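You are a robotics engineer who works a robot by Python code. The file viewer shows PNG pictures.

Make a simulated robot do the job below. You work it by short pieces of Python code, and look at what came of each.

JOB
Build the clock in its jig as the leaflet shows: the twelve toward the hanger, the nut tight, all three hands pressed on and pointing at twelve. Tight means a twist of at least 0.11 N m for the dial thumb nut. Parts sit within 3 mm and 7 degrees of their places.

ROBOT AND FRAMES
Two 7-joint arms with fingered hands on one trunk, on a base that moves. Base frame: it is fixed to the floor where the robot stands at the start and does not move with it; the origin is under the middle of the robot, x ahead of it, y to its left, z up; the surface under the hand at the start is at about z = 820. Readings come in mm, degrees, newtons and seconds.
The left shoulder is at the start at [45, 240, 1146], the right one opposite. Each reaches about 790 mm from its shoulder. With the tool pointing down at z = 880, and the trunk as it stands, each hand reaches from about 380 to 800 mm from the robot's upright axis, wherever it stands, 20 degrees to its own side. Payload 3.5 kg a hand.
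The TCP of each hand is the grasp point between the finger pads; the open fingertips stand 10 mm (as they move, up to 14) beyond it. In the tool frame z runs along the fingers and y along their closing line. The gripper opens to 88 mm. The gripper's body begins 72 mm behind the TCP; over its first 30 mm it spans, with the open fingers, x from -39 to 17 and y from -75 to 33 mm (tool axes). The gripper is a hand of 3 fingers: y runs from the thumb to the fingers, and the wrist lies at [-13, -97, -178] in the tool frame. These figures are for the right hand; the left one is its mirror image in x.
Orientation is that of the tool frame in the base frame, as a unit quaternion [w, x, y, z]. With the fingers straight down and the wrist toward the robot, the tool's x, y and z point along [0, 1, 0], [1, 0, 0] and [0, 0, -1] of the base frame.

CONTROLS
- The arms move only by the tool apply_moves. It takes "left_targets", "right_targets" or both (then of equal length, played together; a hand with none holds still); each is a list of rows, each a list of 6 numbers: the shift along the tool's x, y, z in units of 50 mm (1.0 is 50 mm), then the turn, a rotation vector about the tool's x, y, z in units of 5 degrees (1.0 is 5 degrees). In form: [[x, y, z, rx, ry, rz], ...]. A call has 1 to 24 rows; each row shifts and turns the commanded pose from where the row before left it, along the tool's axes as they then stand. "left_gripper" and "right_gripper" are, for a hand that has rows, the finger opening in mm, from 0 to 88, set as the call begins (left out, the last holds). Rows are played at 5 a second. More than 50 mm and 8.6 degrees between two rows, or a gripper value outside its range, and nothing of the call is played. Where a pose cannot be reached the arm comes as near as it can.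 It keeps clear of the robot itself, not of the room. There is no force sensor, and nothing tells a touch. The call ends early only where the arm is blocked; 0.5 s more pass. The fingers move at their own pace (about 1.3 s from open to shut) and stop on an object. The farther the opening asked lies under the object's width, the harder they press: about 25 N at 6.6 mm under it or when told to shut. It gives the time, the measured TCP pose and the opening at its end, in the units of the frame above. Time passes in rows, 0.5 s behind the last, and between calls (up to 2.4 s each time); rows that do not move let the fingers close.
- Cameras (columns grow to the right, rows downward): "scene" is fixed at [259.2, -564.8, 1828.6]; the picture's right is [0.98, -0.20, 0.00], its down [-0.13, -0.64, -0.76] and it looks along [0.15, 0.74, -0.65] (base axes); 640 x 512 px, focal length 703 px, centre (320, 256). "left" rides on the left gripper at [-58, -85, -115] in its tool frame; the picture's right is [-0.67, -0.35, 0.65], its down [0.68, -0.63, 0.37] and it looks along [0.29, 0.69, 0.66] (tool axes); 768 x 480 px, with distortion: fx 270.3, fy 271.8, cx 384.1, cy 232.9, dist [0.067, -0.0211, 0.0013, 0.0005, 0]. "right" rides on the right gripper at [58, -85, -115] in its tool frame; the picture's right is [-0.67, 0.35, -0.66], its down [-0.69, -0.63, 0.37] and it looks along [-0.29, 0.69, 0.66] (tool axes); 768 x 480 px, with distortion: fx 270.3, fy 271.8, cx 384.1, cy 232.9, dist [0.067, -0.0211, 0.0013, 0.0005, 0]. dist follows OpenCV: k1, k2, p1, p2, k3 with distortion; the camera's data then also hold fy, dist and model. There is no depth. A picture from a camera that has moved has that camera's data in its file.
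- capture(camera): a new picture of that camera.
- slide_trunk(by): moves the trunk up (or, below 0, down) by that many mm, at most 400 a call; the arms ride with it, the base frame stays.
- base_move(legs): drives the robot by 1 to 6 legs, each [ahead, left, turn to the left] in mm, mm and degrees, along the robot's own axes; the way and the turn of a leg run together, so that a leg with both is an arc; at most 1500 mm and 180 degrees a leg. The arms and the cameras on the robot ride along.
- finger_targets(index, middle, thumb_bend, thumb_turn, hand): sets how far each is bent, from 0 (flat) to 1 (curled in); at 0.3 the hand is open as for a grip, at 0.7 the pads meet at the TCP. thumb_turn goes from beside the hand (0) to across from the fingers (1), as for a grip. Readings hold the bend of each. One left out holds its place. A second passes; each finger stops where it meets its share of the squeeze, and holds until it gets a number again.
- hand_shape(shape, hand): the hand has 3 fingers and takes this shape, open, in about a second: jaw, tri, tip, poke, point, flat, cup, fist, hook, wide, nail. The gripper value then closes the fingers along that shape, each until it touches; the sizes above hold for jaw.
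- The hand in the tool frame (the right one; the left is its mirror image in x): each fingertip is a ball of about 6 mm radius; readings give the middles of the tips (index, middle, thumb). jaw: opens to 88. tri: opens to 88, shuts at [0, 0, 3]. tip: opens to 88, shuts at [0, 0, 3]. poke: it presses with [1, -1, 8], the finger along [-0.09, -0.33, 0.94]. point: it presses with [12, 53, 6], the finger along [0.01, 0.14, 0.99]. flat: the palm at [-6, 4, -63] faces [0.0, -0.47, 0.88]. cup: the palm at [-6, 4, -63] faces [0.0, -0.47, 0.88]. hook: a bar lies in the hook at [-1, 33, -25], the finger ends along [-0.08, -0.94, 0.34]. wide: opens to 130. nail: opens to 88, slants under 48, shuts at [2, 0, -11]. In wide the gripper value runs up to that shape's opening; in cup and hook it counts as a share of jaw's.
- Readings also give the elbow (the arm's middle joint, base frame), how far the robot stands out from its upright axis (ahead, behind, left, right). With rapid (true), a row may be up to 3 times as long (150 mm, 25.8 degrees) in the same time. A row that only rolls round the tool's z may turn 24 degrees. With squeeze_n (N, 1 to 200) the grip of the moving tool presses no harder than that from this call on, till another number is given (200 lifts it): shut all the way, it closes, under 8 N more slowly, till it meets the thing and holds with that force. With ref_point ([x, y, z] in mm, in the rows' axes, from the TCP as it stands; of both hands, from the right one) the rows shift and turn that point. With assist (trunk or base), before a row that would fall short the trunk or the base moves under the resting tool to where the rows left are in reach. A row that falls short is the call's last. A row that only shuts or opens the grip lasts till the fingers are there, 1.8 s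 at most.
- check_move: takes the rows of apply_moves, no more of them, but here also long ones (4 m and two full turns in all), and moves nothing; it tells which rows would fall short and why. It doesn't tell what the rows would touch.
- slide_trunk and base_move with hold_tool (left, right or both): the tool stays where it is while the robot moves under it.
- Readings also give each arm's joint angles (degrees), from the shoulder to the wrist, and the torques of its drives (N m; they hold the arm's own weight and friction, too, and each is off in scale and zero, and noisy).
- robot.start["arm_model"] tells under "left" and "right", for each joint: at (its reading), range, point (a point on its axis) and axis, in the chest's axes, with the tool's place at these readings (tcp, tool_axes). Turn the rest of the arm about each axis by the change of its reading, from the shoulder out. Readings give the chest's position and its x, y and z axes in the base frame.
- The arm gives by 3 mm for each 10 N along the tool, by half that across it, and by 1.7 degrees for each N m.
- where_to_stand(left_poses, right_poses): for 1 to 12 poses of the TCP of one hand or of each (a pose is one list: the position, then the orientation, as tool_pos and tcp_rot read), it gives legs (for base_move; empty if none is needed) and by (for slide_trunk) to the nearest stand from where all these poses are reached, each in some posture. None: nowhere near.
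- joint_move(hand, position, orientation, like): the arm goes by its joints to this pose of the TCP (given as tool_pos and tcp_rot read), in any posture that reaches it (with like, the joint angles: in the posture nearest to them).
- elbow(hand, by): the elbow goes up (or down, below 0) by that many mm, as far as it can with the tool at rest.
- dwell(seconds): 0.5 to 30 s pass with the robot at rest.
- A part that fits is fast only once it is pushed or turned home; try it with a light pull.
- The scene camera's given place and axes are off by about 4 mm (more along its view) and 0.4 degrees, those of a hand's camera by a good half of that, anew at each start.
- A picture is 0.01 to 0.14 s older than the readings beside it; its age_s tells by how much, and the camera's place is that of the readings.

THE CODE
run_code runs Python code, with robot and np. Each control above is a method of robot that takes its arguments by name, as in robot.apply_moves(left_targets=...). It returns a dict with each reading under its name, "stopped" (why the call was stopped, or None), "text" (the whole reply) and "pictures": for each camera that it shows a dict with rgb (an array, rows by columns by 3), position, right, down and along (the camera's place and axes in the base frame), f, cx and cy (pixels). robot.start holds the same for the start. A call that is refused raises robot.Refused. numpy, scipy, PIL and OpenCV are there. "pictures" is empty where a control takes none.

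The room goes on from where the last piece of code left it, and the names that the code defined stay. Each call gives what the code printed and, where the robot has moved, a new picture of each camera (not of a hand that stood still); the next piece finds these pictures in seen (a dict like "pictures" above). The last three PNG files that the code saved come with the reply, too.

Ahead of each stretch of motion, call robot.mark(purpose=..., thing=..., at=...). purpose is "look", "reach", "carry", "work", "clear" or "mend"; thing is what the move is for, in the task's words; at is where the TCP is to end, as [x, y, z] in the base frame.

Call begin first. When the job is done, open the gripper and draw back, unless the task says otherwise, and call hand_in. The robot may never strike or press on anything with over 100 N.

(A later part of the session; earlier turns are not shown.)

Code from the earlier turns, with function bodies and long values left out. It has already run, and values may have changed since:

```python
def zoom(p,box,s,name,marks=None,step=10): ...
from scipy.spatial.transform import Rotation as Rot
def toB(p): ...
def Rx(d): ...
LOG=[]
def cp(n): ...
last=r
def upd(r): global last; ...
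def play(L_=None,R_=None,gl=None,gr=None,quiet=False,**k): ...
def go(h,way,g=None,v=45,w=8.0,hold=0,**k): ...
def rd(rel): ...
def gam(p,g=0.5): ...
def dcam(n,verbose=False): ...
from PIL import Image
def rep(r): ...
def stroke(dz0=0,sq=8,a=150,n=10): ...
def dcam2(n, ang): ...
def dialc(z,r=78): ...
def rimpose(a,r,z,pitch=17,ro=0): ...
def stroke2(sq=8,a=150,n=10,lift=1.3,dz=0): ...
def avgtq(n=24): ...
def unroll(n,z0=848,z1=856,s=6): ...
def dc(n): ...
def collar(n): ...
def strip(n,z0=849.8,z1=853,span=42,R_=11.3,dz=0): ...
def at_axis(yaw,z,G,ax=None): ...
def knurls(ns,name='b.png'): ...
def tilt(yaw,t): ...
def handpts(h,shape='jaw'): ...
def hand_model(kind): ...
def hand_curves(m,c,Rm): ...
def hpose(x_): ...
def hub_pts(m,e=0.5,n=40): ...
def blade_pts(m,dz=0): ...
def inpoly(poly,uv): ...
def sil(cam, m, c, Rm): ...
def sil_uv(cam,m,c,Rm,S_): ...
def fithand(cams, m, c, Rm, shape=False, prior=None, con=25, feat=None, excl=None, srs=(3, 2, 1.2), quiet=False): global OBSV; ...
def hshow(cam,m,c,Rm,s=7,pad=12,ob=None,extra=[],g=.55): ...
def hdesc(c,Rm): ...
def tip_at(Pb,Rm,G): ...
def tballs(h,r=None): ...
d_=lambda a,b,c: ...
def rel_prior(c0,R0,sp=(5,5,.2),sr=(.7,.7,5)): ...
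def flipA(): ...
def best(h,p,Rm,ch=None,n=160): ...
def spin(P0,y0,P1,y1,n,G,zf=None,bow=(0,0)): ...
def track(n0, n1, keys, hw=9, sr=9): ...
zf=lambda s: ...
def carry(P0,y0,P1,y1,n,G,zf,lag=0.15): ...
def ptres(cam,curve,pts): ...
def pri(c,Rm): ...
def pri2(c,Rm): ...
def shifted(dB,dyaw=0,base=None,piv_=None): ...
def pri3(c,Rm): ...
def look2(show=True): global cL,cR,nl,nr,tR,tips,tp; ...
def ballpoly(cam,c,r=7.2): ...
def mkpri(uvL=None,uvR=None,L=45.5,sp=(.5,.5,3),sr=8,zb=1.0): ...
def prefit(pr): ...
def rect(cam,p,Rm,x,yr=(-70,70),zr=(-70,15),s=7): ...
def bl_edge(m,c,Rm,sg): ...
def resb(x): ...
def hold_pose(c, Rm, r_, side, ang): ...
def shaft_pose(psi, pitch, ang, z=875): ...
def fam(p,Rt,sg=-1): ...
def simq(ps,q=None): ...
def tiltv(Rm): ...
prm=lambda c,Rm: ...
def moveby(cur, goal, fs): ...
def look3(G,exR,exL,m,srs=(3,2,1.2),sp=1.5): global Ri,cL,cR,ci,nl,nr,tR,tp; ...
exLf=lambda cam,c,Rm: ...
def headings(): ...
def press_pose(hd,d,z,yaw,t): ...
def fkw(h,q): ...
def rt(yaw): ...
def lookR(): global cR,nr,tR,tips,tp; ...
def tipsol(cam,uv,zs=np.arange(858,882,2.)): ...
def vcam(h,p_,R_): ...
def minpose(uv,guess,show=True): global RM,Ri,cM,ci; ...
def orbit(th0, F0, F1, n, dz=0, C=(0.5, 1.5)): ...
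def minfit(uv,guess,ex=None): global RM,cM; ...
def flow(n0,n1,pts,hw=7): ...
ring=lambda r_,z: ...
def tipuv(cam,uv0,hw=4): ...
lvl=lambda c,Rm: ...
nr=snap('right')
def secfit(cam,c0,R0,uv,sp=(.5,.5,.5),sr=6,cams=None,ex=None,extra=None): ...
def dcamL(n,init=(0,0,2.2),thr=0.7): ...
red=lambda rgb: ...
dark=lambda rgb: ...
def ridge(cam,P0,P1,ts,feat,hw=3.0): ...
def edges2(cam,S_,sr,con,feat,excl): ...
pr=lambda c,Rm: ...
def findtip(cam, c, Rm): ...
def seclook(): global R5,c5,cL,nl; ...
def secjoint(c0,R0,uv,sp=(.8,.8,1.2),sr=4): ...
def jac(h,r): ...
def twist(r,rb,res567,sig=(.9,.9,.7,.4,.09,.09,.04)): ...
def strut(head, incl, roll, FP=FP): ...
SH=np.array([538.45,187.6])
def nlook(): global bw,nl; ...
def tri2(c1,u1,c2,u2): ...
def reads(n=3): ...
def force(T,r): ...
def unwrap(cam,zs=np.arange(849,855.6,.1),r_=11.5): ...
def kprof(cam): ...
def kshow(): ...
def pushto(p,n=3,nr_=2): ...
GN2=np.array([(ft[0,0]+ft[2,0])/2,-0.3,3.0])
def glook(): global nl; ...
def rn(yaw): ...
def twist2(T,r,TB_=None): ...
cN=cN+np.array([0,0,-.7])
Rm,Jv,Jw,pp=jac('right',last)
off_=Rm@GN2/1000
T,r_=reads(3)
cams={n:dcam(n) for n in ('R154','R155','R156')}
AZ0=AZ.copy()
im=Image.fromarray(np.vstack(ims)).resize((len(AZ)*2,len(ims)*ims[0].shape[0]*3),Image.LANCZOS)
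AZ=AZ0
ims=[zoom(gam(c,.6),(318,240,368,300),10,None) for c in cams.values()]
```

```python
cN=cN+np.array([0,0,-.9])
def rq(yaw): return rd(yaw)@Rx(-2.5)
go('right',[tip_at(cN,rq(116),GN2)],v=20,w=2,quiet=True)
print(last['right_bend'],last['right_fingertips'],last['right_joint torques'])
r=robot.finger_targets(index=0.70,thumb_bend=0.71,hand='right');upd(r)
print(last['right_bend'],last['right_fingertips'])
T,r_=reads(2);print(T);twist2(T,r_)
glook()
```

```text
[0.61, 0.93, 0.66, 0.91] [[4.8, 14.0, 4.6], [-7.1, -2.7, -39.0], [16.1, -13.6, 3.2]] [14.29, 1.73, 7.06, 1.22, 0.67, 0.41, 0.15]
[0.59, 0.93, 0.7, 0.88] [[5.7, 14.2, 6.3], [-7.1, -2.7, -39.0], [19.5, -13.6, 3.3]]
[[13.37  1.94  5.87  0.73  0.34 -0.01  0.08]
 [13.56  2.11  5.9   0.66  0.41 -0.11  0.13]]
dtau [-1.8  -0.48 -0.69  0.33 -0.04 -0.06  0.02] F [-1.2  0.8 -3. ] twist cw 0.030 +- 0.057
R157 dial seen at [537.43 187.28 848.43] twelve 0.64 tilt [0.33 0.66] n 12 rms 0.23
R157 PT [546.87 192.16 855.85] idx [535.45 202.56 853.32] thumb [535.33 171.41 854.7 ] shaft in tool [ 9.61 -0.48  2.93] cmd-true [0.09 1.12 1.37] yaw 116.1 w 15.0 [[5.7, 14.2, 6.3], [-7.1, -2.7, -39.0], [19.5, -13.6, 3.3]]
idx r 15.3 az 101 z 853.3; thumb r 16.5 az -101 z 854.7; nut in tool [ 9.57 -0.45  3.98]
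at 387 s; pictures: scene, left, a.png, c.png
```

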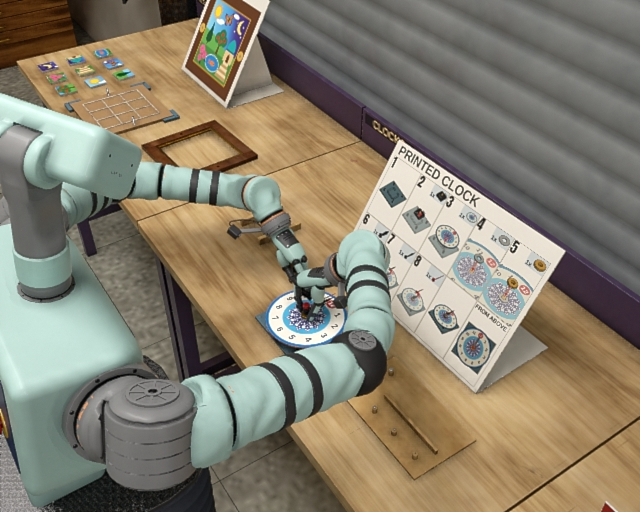

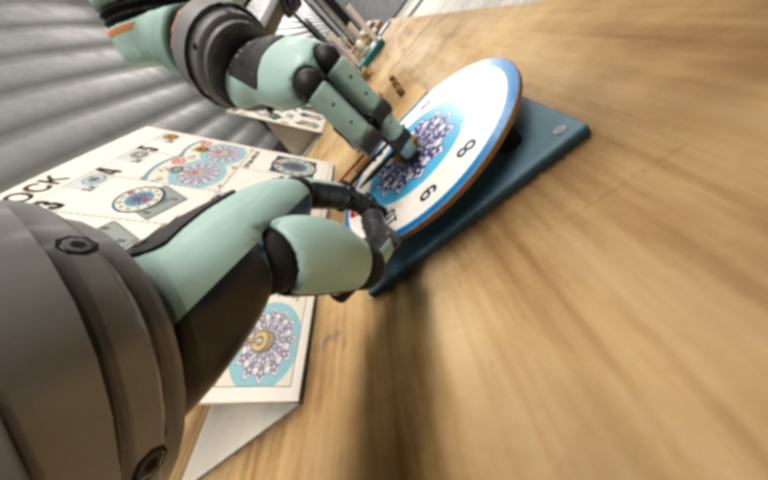

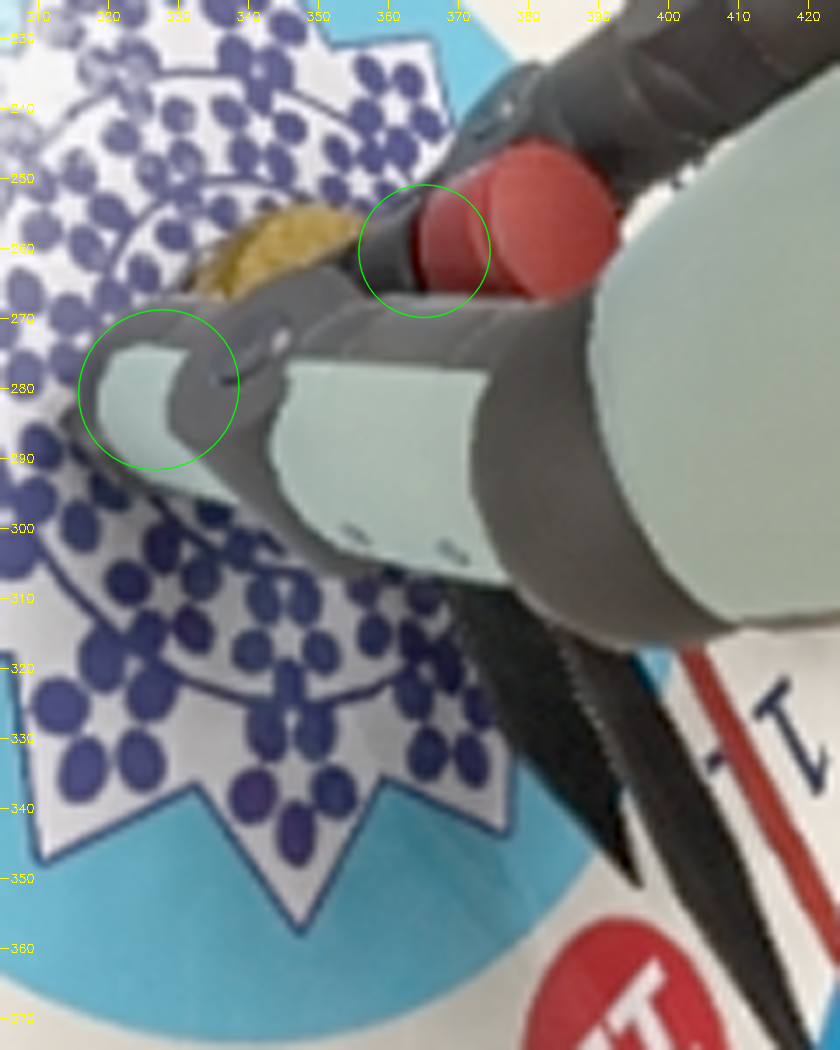

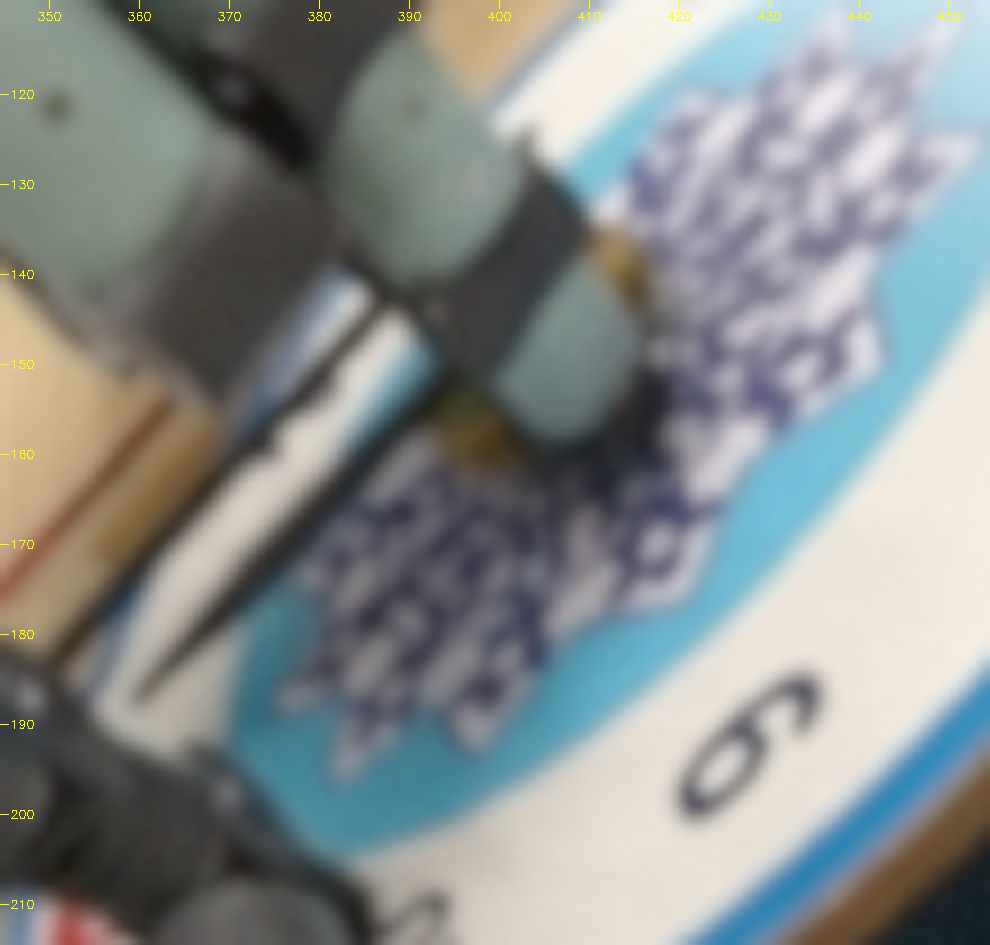

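```python
for r in LOG:
    if 'right_tool_pos' not in r or r['t']<352: continue
    b=toB(np.array(r['right_tool_pos']))
    print(r['t'],r['right_shape'],r['right_bend'],r['right_fingertips'][0],r['right_fingertips'][2],b.round(1),r['right_joint torques'],'L',r['left_fingertips'][0],r['left_bend'][0])
```

```text
352.9 tip [0.66, 0.97, 0.67, 1.0] [0.7, 8.7, 4.0] [-0.4, -12.2, 3.0] [539.2 186.3 880. ] [14.63, 3.43, 7.33, -0.08, 0.32, 0.0, 0.07] L [-11.9, 51.3, -0.3] 0.3
353.8 tip [0.66, 0.97, 0.67, 1.0] [0.7, 8.7, 4.0] [-0.4, -12.2, 3.0] [538.9 187.3 878.2] [13.66, 2.81, 6.9, -0.7, 0.14, -0.17, 0.04] L [-11.9, 51.3, -0.3] 0.3
354.5 tip [0.66, 0.97, 0.67, 1.0] [0.7, 8.7, 4.0] [-0.4, -12.2, 3.0] [537.1 187.1 880.8] [15.05, 3.56, 8.21, 0.13, 0.58, 0.12, 0.05] L [-11.9, 51.3, -0.3] 0.3
355.3 tip [0.66, 0.97, 0.67, 1.0] [0.7, 8.7, 4.0] [-0.4, -12.2, 3.0] [538.1 186.4 879.5] [13.87, 3.55, 7.16, -0.54, 0.25, -0.14, 0.05] L [-11.9, 51.3, -0.3] 0.3
357.7 tip [0.58, 0.93, 0.57, 1.0] [0.8, 19.2, 2.6] [-0.2, -19.4, 1.8] [537.7 186.7 898.2] [15.19, 3.36, 7.65, -0.13, 0.35, 0.0, 0.06] L [-11.9, 51.3, -0.3] 0.3
359.4 tip [0.58, 0.93, 0.57, 1.0] [0.8, 19.2, 2.6] [-0.2, -19.4, 1.8] [475.2 194.2 915.5] [11.36, 2.97, 7.47, 0.5, 0.04, 0.21, 0.06] L [-11.9, 51.3, -0.3] 0.3
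361.0 poke [0.69, 0.91, 1.0, 0.9] [0.6, 3.0, 2.1] [11.4, 1.6, -31.8] [475.2 194.  915.4] [11.84, 2.83, 7.57, 0.77, -0.03, 0.1, 0.07] L [-11.9, 51.3, -0.3] 0.3
362.7 poke [0.71, 0.93, 1.0, 1.0] [1.1, 0.3, 2.5] [4.1, -3.0, -33.6] [519.7 191.4 865.3] [12.59, 2.27, 8.14, 0.55, 0.06, 0.14, 0.1] L [-11.9, 51.3, -0.3] 0.3
363.4 poke [0.71, 0.93, 1.0, 1.0] [1.1, 0.3, 2.5] [4.1, -3.0, -33.6] [524.8 192.2 863. ] [12.83, 2.23, 7.43, 0.55, 0.09, 0.25, 0.07] L [-11.9, 51.3, -0.3] 0.3
363.9 poke [0.71, 0.93, 1.0, 1.0] [1.1, 0.3, 2.5] [4.1, -3.0, -33.6] [524.6 192.4 863.1] [12.39, 2.59, 7.77, 0.67, 0.07, 0.19, 0.06] L [-11.9, 51.3, -0.3] 0.3
364.4 poke [0.71, 0.93, 1.0, 1.0] [1.1, 0.3, 2.5] [4.1, -3.0, -33.6] [524.6 192.4 863.1] [12.6, 2.91, 8.03, 0.64, 0.07, 0.2, 0.09] L [-11.9, 51.3, -0.3] 0.3
364.9 poke [0.71, 0.93, 1.0, 1.0] [1.1, 0.3, 2.5] [4.1, -3.0, -33.6] [524.6 192.4 863.1] [12.61, 2.73, 7.79, 0.47, 0.02, 0.18, 0.09] L [-11.9, 51.3, -0.3] 0.3
365.7 poke [0.71, 0.93, 1.0, 1.0] [1.6, 1.6, 2.8] [4.1, -3.0, -33.6] [526.9 193.3 861.2] [12.84, 4.76, 7.31, -1.07, -0.16, -0.24, 0.0] L [-11.9, 51.3, -0.3] 0.3
366.2 poke [0.7, 0.93, 1.0, 1.0] [1.8, 1.6, 3.1] [4.1, -3.0, -33.6] [526.9 193.  861.2] [12.65, 4.07, 7.83, -0.81, -0.11, -0.24, 0.01] L [-11.9, 51.3, -0.3] 0.3
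367.2 poke [0.71, 0.93, 1.0, 1.0] [1.4, 0.4, 2.2] [4.1, -3.0, -33.6] [526.6 195.1 858.7] [12.94, 6.25, 7.06, -3.09, -0.35, -0.71, -0.1] L [-11.9, 51.3, -0.3] 0.3
367.7 poke [0.71, 0.93, 1.0, 1.0] [1.4, 0.4, 2.2] [4.1, -3.0, -33.6] [526.6 195.1 858.7] [12.64, 5.68, 7.57, -2.63, -0.38, -0.73, -0.05] L [-11.9, 51.3, -0.3] 0.3
368.7 poke [0.69, 0.93, 1.0, 1.0] [0.8, 2.4, 3.4] [4.1, -3.0, -33.6] [531.9 194.1 856.2] [12.46, 5.78, 6.92, -2.05, -0.19, -0.67, -0.03] L [-11.9, 51.3, -0.3] 0.3
369.2 poke [0.7, 0.93, 1.0, 1.0] [0.8, 2.4, 3.4] [4.1, -3.0, -33.6] [531.8 194.6 856.2] [11.72, 6.26, 6.87, -2.14, -0.18, -0.88, -0.02] L [-11.9, 51.3, -0.3] 0.3
371.9 poke [0.71, 0.93, 1.0, 1.0] [2.5, 0.1, 2.6] [4.1, -3.0, -33.6] [541.8 188.2 906.4] [15.77, 4.34, 6.64, -0.52, 0.38, 0.05, 0.09] L [-11.9, 51.3, -0.3] 0.3
373.2 fingers [0.71, 0.93, 1.0, 0.95] [1.7, 3.2, 2.4] [8.3, -0.9, -29.4] [541.8 188.  906.3] [15.51, 3.66, 6.63, -0.51, 0.43, 0.01, 0.05] L [-11.9, 51.3, -0.3] 0.3
373.9 fingers [0.61, 0.93, 0.52, 0.95] [4.7, 16.5, 3.2] [11.8, -12.1, -9.1] [541.8 188.  906.3] [15.58, 3.3, 7.02, -0.38, 0.44, -0.03, 0.12] L [-11.9, 51.3, -0.3] 0.3
374.8 fingers [0.52, 0.93, 0.51, 0.93] [5.1, 26.8, 2.2] [11.1, -27.0, 1.5] [541.8 188.  906.3] [15.51, 3.51, 6.69, -0.7, 0.44, 0.01, 0.07] L [-11.9, 51.3, -0.3] 0.3
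375.7 fingers [0.55, 0.93, 0.54, 0.92] [4.5, 22.7, 3.5] [14.1, -25.2, 2.1] [541.8 188.  906.3] [15.59, 3.58, 6.74, -0.68, 0.45, 0.01, 0.04] L [-11.9, 51.3, -0.3] 0.3
377.7 fingers [0.55, 0.93, 0.55, 0.92] [4.5, 22.7, 3.5] [14.1, -25.2, 2.1] [546.1 193.2 862. ] [15.84, 2.34, 6.54, 0.34, 0.45, -0.07, 0.06] L [-12.5, 54.8, -1.1] 0.27
378.3 fingers [0.55, 0.93, 0.55, 0.92] [4.5, 22.7, 3.5] [14.1, -25.2, 2.1] [546.1 192.7 858.1] [15.32, 3.01, 6.37, 0.44, 0.37, 0.0, 0.09] L [-10.5, 54.7, -0.3] 0.27
378.8 fingers [0.55, 0.93, 0.55, 0.92] [4.5, 22.7, 3.5] [14.1, -25.2, 2.1] [546.1 192.8 858.3] [15.19, 2.31, 6.77, 0.31, 0.46, -0.03, 0.07] L [-11.8, 54.3, -0.3] 0.27
379.3 fingers [0.55, 0.93, 0.55, 0.92] [4.5, 22.7, 3.5] [14.1, -25.2, 2.1] [546.1 192.8 858.3] [15.08, 2.86, 6.51, 0.57, 0.43, 0.0, 0.09] L [-11.8, 54.3, -0.3] 0.28
379.8 fingers [0.55, 0.93, 0.55, 0.92] [4.5, 22.7, 3.5] [14.1, -25.2, 2.1] [546.2 192.6 858.3] [15.49, 1.85, 6.66, 0.16, 0.42, 0.02, 0.09] L [-11.5, 53.1, -1.3] 0.29
380.4 fingers [0.55, 0.93, 0.55, 0.92] [4.5, 22.7, 3.5] [14.1, -25.2, 2.1] [546.  192.9 858.4] [14.82, 2.17, 6.47, 0.21, 0.46, -0.04, 0.02] L [-11.1, 53.1, 0.4] 0.29
381.7 fingers [0.61, 0.93, 0.66, 0.93] [5.1, 14.2, 5.0] [14.3, -14.3, 3.0] [547.1 192.2 859.1] [14.57, 0.88, 6.22, 0.99, 0.7, -0.12, 0.17] L [-11.9, 52.9, 0.1] 0.29
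382.2 fingers [0.61, 0.93, 0.66, 0.92] [5.1, 14.2, 5.0] [14.3, -14.3, 3.0] [547.1 192.2 859.1] [13.72, 1.2, 5.94, 1.14, 0.83, 0.01, 0.19] L [-11.9, 52.9, 0.1] 0.28
382.7 fingers [0.61, 0.93, 0.66, 0.92] [5.1, 14.2, 5.0] [14.3, -14.3, 3.0] [547.1 192.2 859.1] [13.94, 1.11, 6.13, 1.48, 0.83, -0.03, 0.22] L [-11.9, 52.9, 0.1] 0.29
383.7 fingers [0.61, 0.93, 0.66, 0.92] [4.8, 14.0, 4.6] [16.1, -13.6, 3.2] [546.8 191.1 859.5] [15.02, 1.64, 7.11, 0.93, 0.67, 0.3, 0.14] L [-11.5, 52.3, 0.6] 0.3
384.2 fingers [0.61, 0.93, 0.66, 0.92] [4.8, 14.0, 4.6] [16.1, -13.6, 3.2] [546.9 191.1 859.4] [15.51, 1.23, 7.11, 0.39, 0.68, 0.31, 0.12] L [-11.5, 52.3, 0.6] 0.3
384.7 fingers [0.61, 0.93, 0.66, 0.92] [4.8, 14.0, 4.6] [16.1, -13.6, 3.2] [546.9 191.1 859.4] [15.52, 1.69, 7.27, 0.74, 0.74, 0.43, 0.12] L [-11.6, 52.8, 0.1] 0.29
385.1 fingers [0.61, 0.93, 0.66, 0.91] [4.8, 14.0, 4.6] [16.1, -13.6, 3.2] [546.9 190.9 859.3] [14.29, 1.73, 7.06, 1.22, 0.67, 0.41, 0.15] L [-11.1, 52.9, 0.0] 0.29
386.0 fingers [0.59, 0.93, 0.7, 0.88] [5.7, 14.2, 6.3] [19.5, -13.6, 3.3] [546.2 191.5 860.6] [13.37, 1.94, 5.87, 0.73, 0.34, -0.01, 0.08] L [-12.3, 52.4, -0.7] 0.3
386.5 fingers [0.59, 0.93, 0.7, 0.88] [5.7, 14.2, 6.3] [19.5, -13.6, 3.3] [546.2 191.4 860.5] [13.56, 2.11, 5.9, 0.66, 0.41, -0.11, 0.13] L [-12.3, 51.8, -0.4] 0.29
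at 387 s; pictures: none, as the robot has not moved
```

```python
c0=cN+[0,0,1.6]
cm={378.3:tip_at(c0,rn(125),GN2),378.8:tip_at(c0,rn(125),GN2),379.8:tip_at(c0,rn(125),GN2),380.4:tip_at(c0-[0,0,.7],rn(125),GN2),381.7:tip_at(c0-[0,0,.7],rn(125),GN2),382.7:tip_at(c0-[0,0,.7],rn(125),GN2),
383.7:tip_at(c0-[0,0,.7],rn(117),GN2),384.2:tip_at(c0-[0,0,.7],rn(117),GN2),385.1:tip_at(cN,rq(116),GN2),386.0:tip_at(cN,rq(116),GN2),386.5:tip_at(cN,rq(116),GN2)}
for r in LOG:
    if r['t'] in cm and 'right_tool_pos' in r:
        p0,R0=cm[r['t']];q=r['right_tcp_rot'];Rm=Rot.from_quat([*q[1:],q[0]]).as_matrix()
        print(r['t'],'dp tool',(R0.T@(np.array(r['right_tool_pos'])-p0)).round(1),'drot tool',np.degrees(Rot.from_matrix(R0.T@Rm).as_rotvec()).round(2),r['right_joint angles'])
```

```text
378.3 dp tool [ 1.1 -1.4  3.7] drot tool [-0.08 -0.21 -0.03] [83.7, 14.7, -71.6, 51.9, 140.6, -85.8, -55.8]
378.8 dp tool [ 1.  -1.3  3.5] drot tool [-0.08 -0.21 -0.03] [83.6, 14.7, -71.6, 51.9, 140.7, -85.9, -55.8]
379.8 dp tool [ 1.1 -1.5  3.5] drot tool [-0.08 -0.21 -0.03] [83.7, 14.7, -71.6, 51.9, 140.7, -85.9, -55.8]
380.4 dp tool [ 1.1 -1.1  2.7] drot tool [-0.04 -0.05 -0.19] [83.7, 14.7, -71.6, 51.9, 140.7, -85.9, -55.8]
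381.7 dp tool [ 0.5 -2.3  1.9] drot tool [ 0.06  0.   -0.29] [83.7, 14.5, -71.5, 51.4, 140.8, -86.2, -56.0]
382.7 dp tool [ 0.5 -2.3  1.9] drot tool [-0.04 -0.05 -0.29] [83.7, 14.6, -71.5, 51.4, 140.8, -86.2, -56.0]
383.7 dp tool [ 1.1 -2.   1.6] drot tool [-0.04  0.05 -0.09] [82.7, 18.2, -72.4, 58.4, 136.1, -77.8, -49.3]
384.2 dp tool [ 1.  -1.9  1.7] drot tool [-0.19  0.11 -0.08] [82.7, 18.2, -72.3, 58.4, 136.1, -77.8, -49.3]
385.1 dp tool [ 1.1 -2.   0.8] drot tool [-0.15  0.32 -0.21] [82.1, 18.6, -71.9, 58.7, 136.3, -77.2, -49.4]
386.0 dp tool [ 1.4 -1.1 -0.4] drot tool [-0.15  0.32 -0.1 ] [82.1, 18.6, -71.8, 58.7, 136.3, -77.2, -49.3]
386.5 dp tool [ 1.5 -1.2 -0.3] drot tool [-0.15  0.32 -0.1 ] [82.1, 18.6, -71.8, 58.6, 136.3, -77.2, -49.3]
at 387 s; pictures: none, as the robot has not moved
```

```python
def at(t): return [r for r in LOG if r.get('t')==t][0]
def force(rs,r0s,G=(0,0,3),h='right'):
    Rm,Jv,Jw,pp=jac(h,rs[-1]);off_=Rm@np.array(G)/1000;Jv=Jv+np.cross(Jw,off_)
    dt=np.mean([r[h+'_joint torques'] for r in rs],0)-np.mean([r[h+'_joint torques'] for r in r0s],0)
    sig=np.array((.8,.8,.6,.4,.15,.15,.03));A_=Jv/sig[:,None];x_=np.linalg.lstsq(A_,dt/sig,rcond=None)[0]
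    return x_,Rm,dt-Jv@x_,np.sqrt(np.diag(np.linalg.inv(A_.T@A_)))
b0=[at(t) for t in (363.4,363.9,364.4,364.9)]
for ts in ((365.7,366.2),(367.2,367.7),(368.7,369.2)):
    rs=[at(t) for t in ts];F,Rm,res,sd=force(rs,b0,(1,1,3))
    r=rs[-1];tipb=toB(np.array(r['right_tool_pos'])+Rm@np.array(r['right_fingertips'][0]))
    v=tipb[:2]-SH
    print(ts,'F bench',toB(F).round(1),'F tool',(Rm.T@F).round(1),'sd',sd.round(1),'res',res.round(2),'tip',tipb.round(1),'r %.1f az %.0f'%(np.hypot(*v),np.degrees(np.arctan2(v[1],v[0]))),'tool axes',toB(Rm[:,0]).round(2),toB(Rm[:,1]).round(2),toB(Rm[:,2]).round(2))
print(robot.start.keys())
print(robot.start['arm_model'].keys() if isinstance(robot.start['arm_model'],dict) else '')
```

```text
(365.7, 366.2) F bench [ 2.5 -1.6 -0.5] F tool [-1.2 -2.5  1.3] sd [0.5 2.2 1.7] res [ 0.09  0.11 -0.09 -0.08  0.    0.03  0.  ] tip [526.7 195.1 857.9] r 14.0 az 147 tool axes [-0.75 -0.2  -0.62] [-0.35  0.93  0.13] [ 0.55  0.31 -0.77]
(367.2, 367.7) F bench [ 6.1 -2.  -2.4] F tool [-2.7 -4.3  4.5] sd [0.5 2.2 1.7] res [ 0.23  0.19 -0.1  -0.24  0.01  0.07  0.01] tip [526.7 195.9 856.2] r 14.4 az 145 tool axes [-0.75 -0.2  -0.62] [-0.35  0.93  0.13] [ 0.55  0.32 -0.77]
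(368.7, 369.2) F bench [ 3.9 -4.1 -1.7] F tool [-1.  -5.4  2.1] sd [0.5 2.3 1.7] res [-0.01  0.09  0.02 -0.1   0.01  0.03  0.01] tip [532.3 197.7 853.4] r 11.8 az 121 tool axes [-0.75 -0.2  -0.63] [-0.35  0.93  0.13] [ 0.55  0.32 -0.77]
dict_keys(['stopped', 'text', 't', 'left_tool_pos', 'left_tcp_rot', 'left_gripper_width', 'left_shape', 'left_bend', 'left_fingertips', 'left_joint angles', 'left_joint torques', 'left_elbow', 'right_tool_pos', 'right_tcp_rot', 'right_gripper_width', 'right_shape', 'right_bend', 'right_fingertips', 'right_joint angles', 'right_joint torques', 'right_elbow', 'trunk travel left (down, up)', 'robot x, y, heading', 'stands out', 'chest position', 'chest axes', 'pictures', 'arm_model'])
dict_keys(['left', 'right'])
at 387 s; pictures: none, as the robot has not moved
```

```python
def rq2(yaw,t): return rd(yaw)@Rx(-t)
way=[tip_at(cN+[0,0,dz],rq2(y,t),GN2) for y,t,dz in ((114,3.5,.8),(112,4.5,1.5),(110,4.5,1.5),(108,4.5,1.5),(106,4.5,1.5),(104,4.5,1.5))]
cN=cN+[0,0,1.5]
play(R_=way,quiet=True)
print(last['right_bend'],last['right_fingertips'])
T,r_=reads(3);print(T);twist2(T,r_);TL1=T;rL1=r_
glook()
```

```text
[0.6, 0.93, 0.7, 0.86] [[5.9, 13.0, 5.8], [-7.1, -2.7, -39.0], [20.7, -11.0, 1.4]]
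[[14.93  4.09  7.38 -0.26 -0.03  0.32  0.01]
 [14.81  3.16  7.69 -0.58  0.    0.33 -0.03]
 [15.14  3.64  7.57 -0.58  0.    0.35 -0.03]]
dtau [-0.31  1.12  0.97 -0.84 -0.43  0.34 -0.1 ] F [ 3.3  1.  -0.8] twist cw 0.030 +- 0.062
R158 dial seen at [538.61 186.47 848.92] twelve 1.14 tilt [0.3  0.75] n 14 rms 0.20
R158 PT [545.82 191.05 855.76] idx [537.06 202.55 854.12] thumb [528.22 175.5  856.24] shaft in tool [ 7.99 -1.76  2.8 ] cmd-true [1.88 0.42 2.97] yaw 103.3 w 12.9 [[5.9, 13.0, 5.8], [-7.1, -2.7, -39.0], [20.7, -11.0, 1.4]]
idx r 15.0 az 95 z 854.1; thumb r 15.8 az -130 z 856.2; nut in tool [ 7.98 -1.75  3.76]
at 389 s; pictures: scene, right, left, a.png, c.png
```

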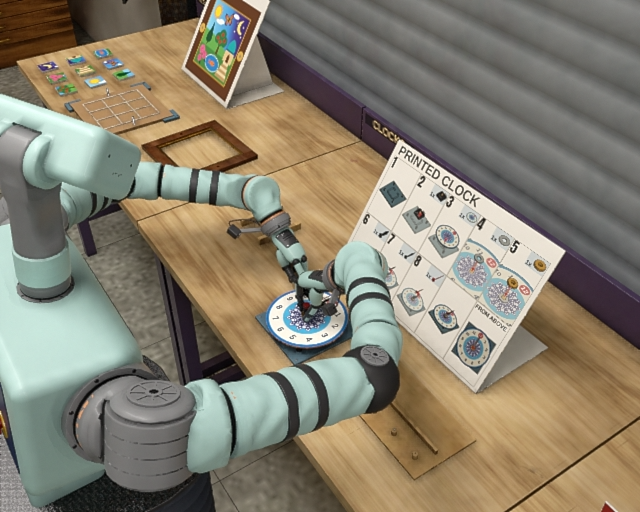

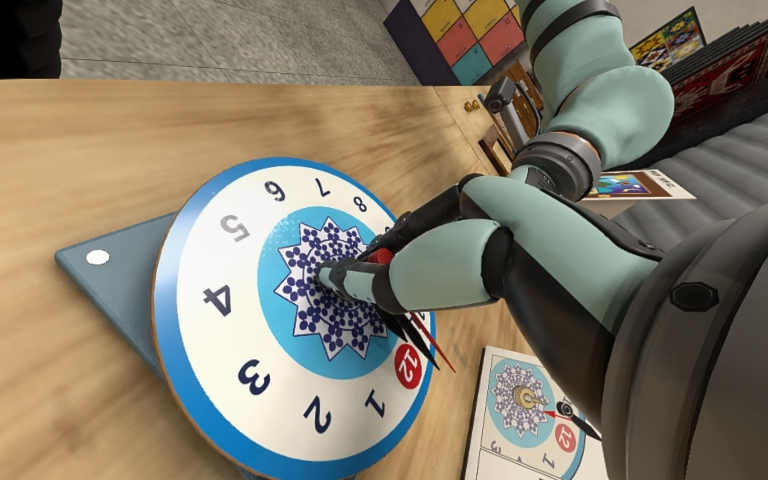

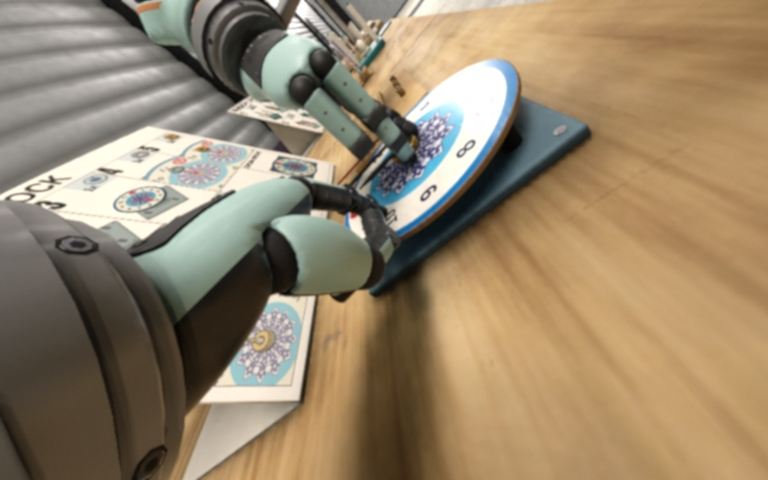

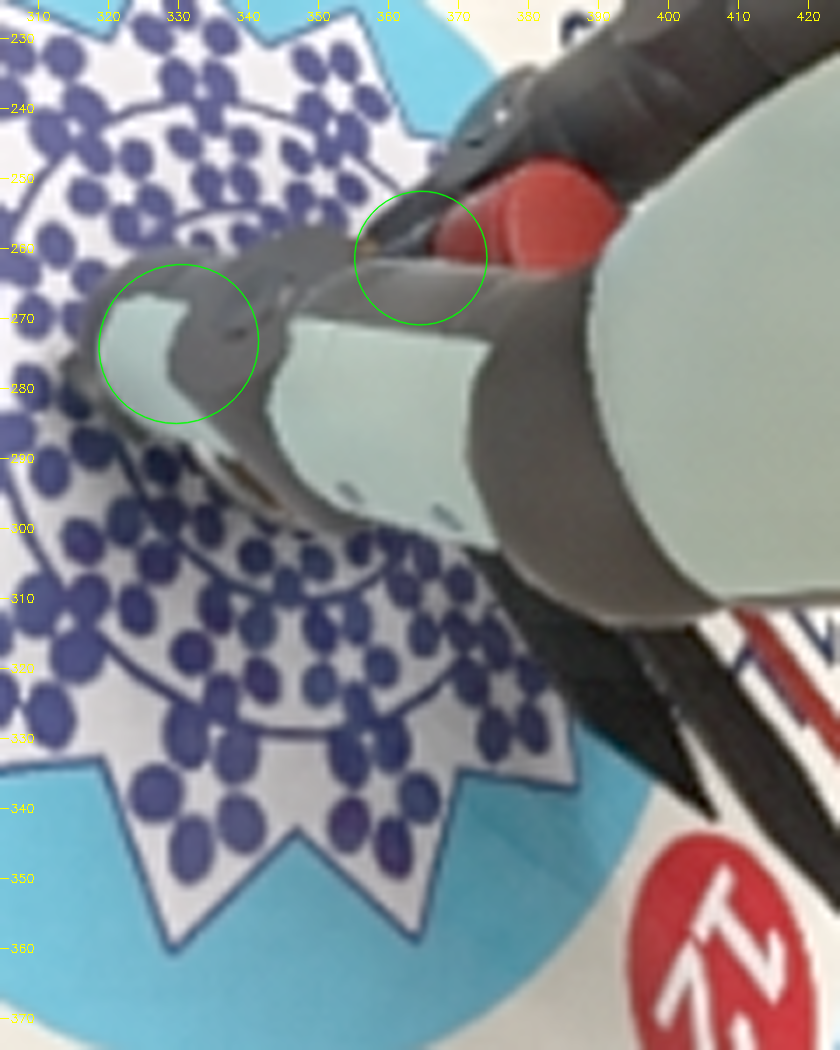

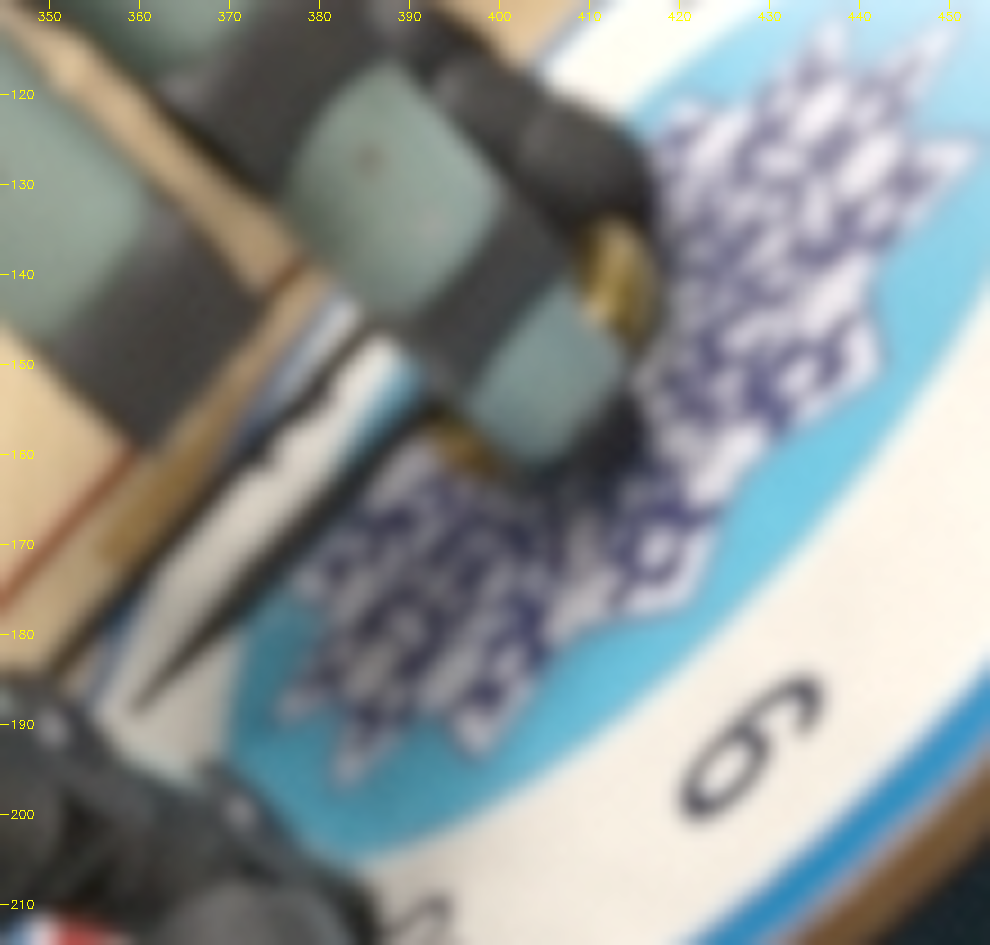

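```python
r=robot.dwell(seconds=2);upd(r)
print(last['right_bend'],last['right_fingertips'],last['right_joint torques'],last['right_tool_pos'])
n0=nr;glook()
import cv2
def shift(a,b,box):
    x0,y0,x1,y1=box
    A=cv2.cvtColor(cp(a)['rgb'],cv2.COLOR_RGB2GRAY).astype(np.float32);B_=cv2.cvtColor(cp(b)['rgb'],cv2.COLOR_RGB2GRAY).astype(np.float32)
    s=8;t=cv2.resize(A[y0:y1,x0:x1],None,fx=s,fy=s,interpolation=cv2.INTER_CUBIC);m=6
    w=cv2.resize(B_[y0-m:y1+m,x0-m:x1+m],None,fx=s,fy=s,interpolation=cv2.INTER_CUBIC)
    c=cv2.matchTemplate(w,t,cv2.TM_CCOEFF_NORMED);i=np.unravel_index(c.argmax(),c.shape);return (i[1]/s-m,i[0]/s-m,round(float(c.max()),3))
print('thumb nail',shift(n0,nr,(319,264,338,286)),'thumb link',shift(n0,nr,(341,266,380,296)),'index',shift(n0,nr,(368,230,388,246)),'dial',shift(n0,nr,(325,310,365,345)))
```

```text
[0.6, 0.93, 0.7, 0.86] [[5.9, 13.0, 5.8], [-7.1, -2.7, -39.0], [20.7, -11.0, 1.4]] [15.21, 3.8, 7.46, -0.48, 0.0, 0.35, 0.02] [435.4, 382.5, 860.3]
R159 dial seen at [538.7  186.47 848.98] twelve 1.14 tilt [0.31 0.75] n 14 rms 0.20
R159 PT [545.9  190.99 855.71] idx [537.14 202.49 854.07] thumb [528.3  175.44 856.19] shaft in tool [ 8.06 -1.68  2.8 ] cmd-true [1.8  0.48 3.02] yaw 103.3 w 12.9 [[5.9, 13.0, 5.8], [-7.1, -2.7, -39.0], [20.7, -11.0, 1.4]]
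idx r 14.9 az 95 z 854.1; thumb r 15.8 az -130 z 856.2; nut in tool [ 8.04 -1.66  3.72]
thumb nail (np.float64(0.0), np.float64(0.0), 0.998) thumb link (np.float64(0.0), np.float64(0.0), 1.0) index (np.float64(0.0), np.float64(0.0), 0.999) dial (np.float64(0.0), np.float64(-0.25), 0.997)
at 391 s; pictures: scene, left, a.png, c.png
```

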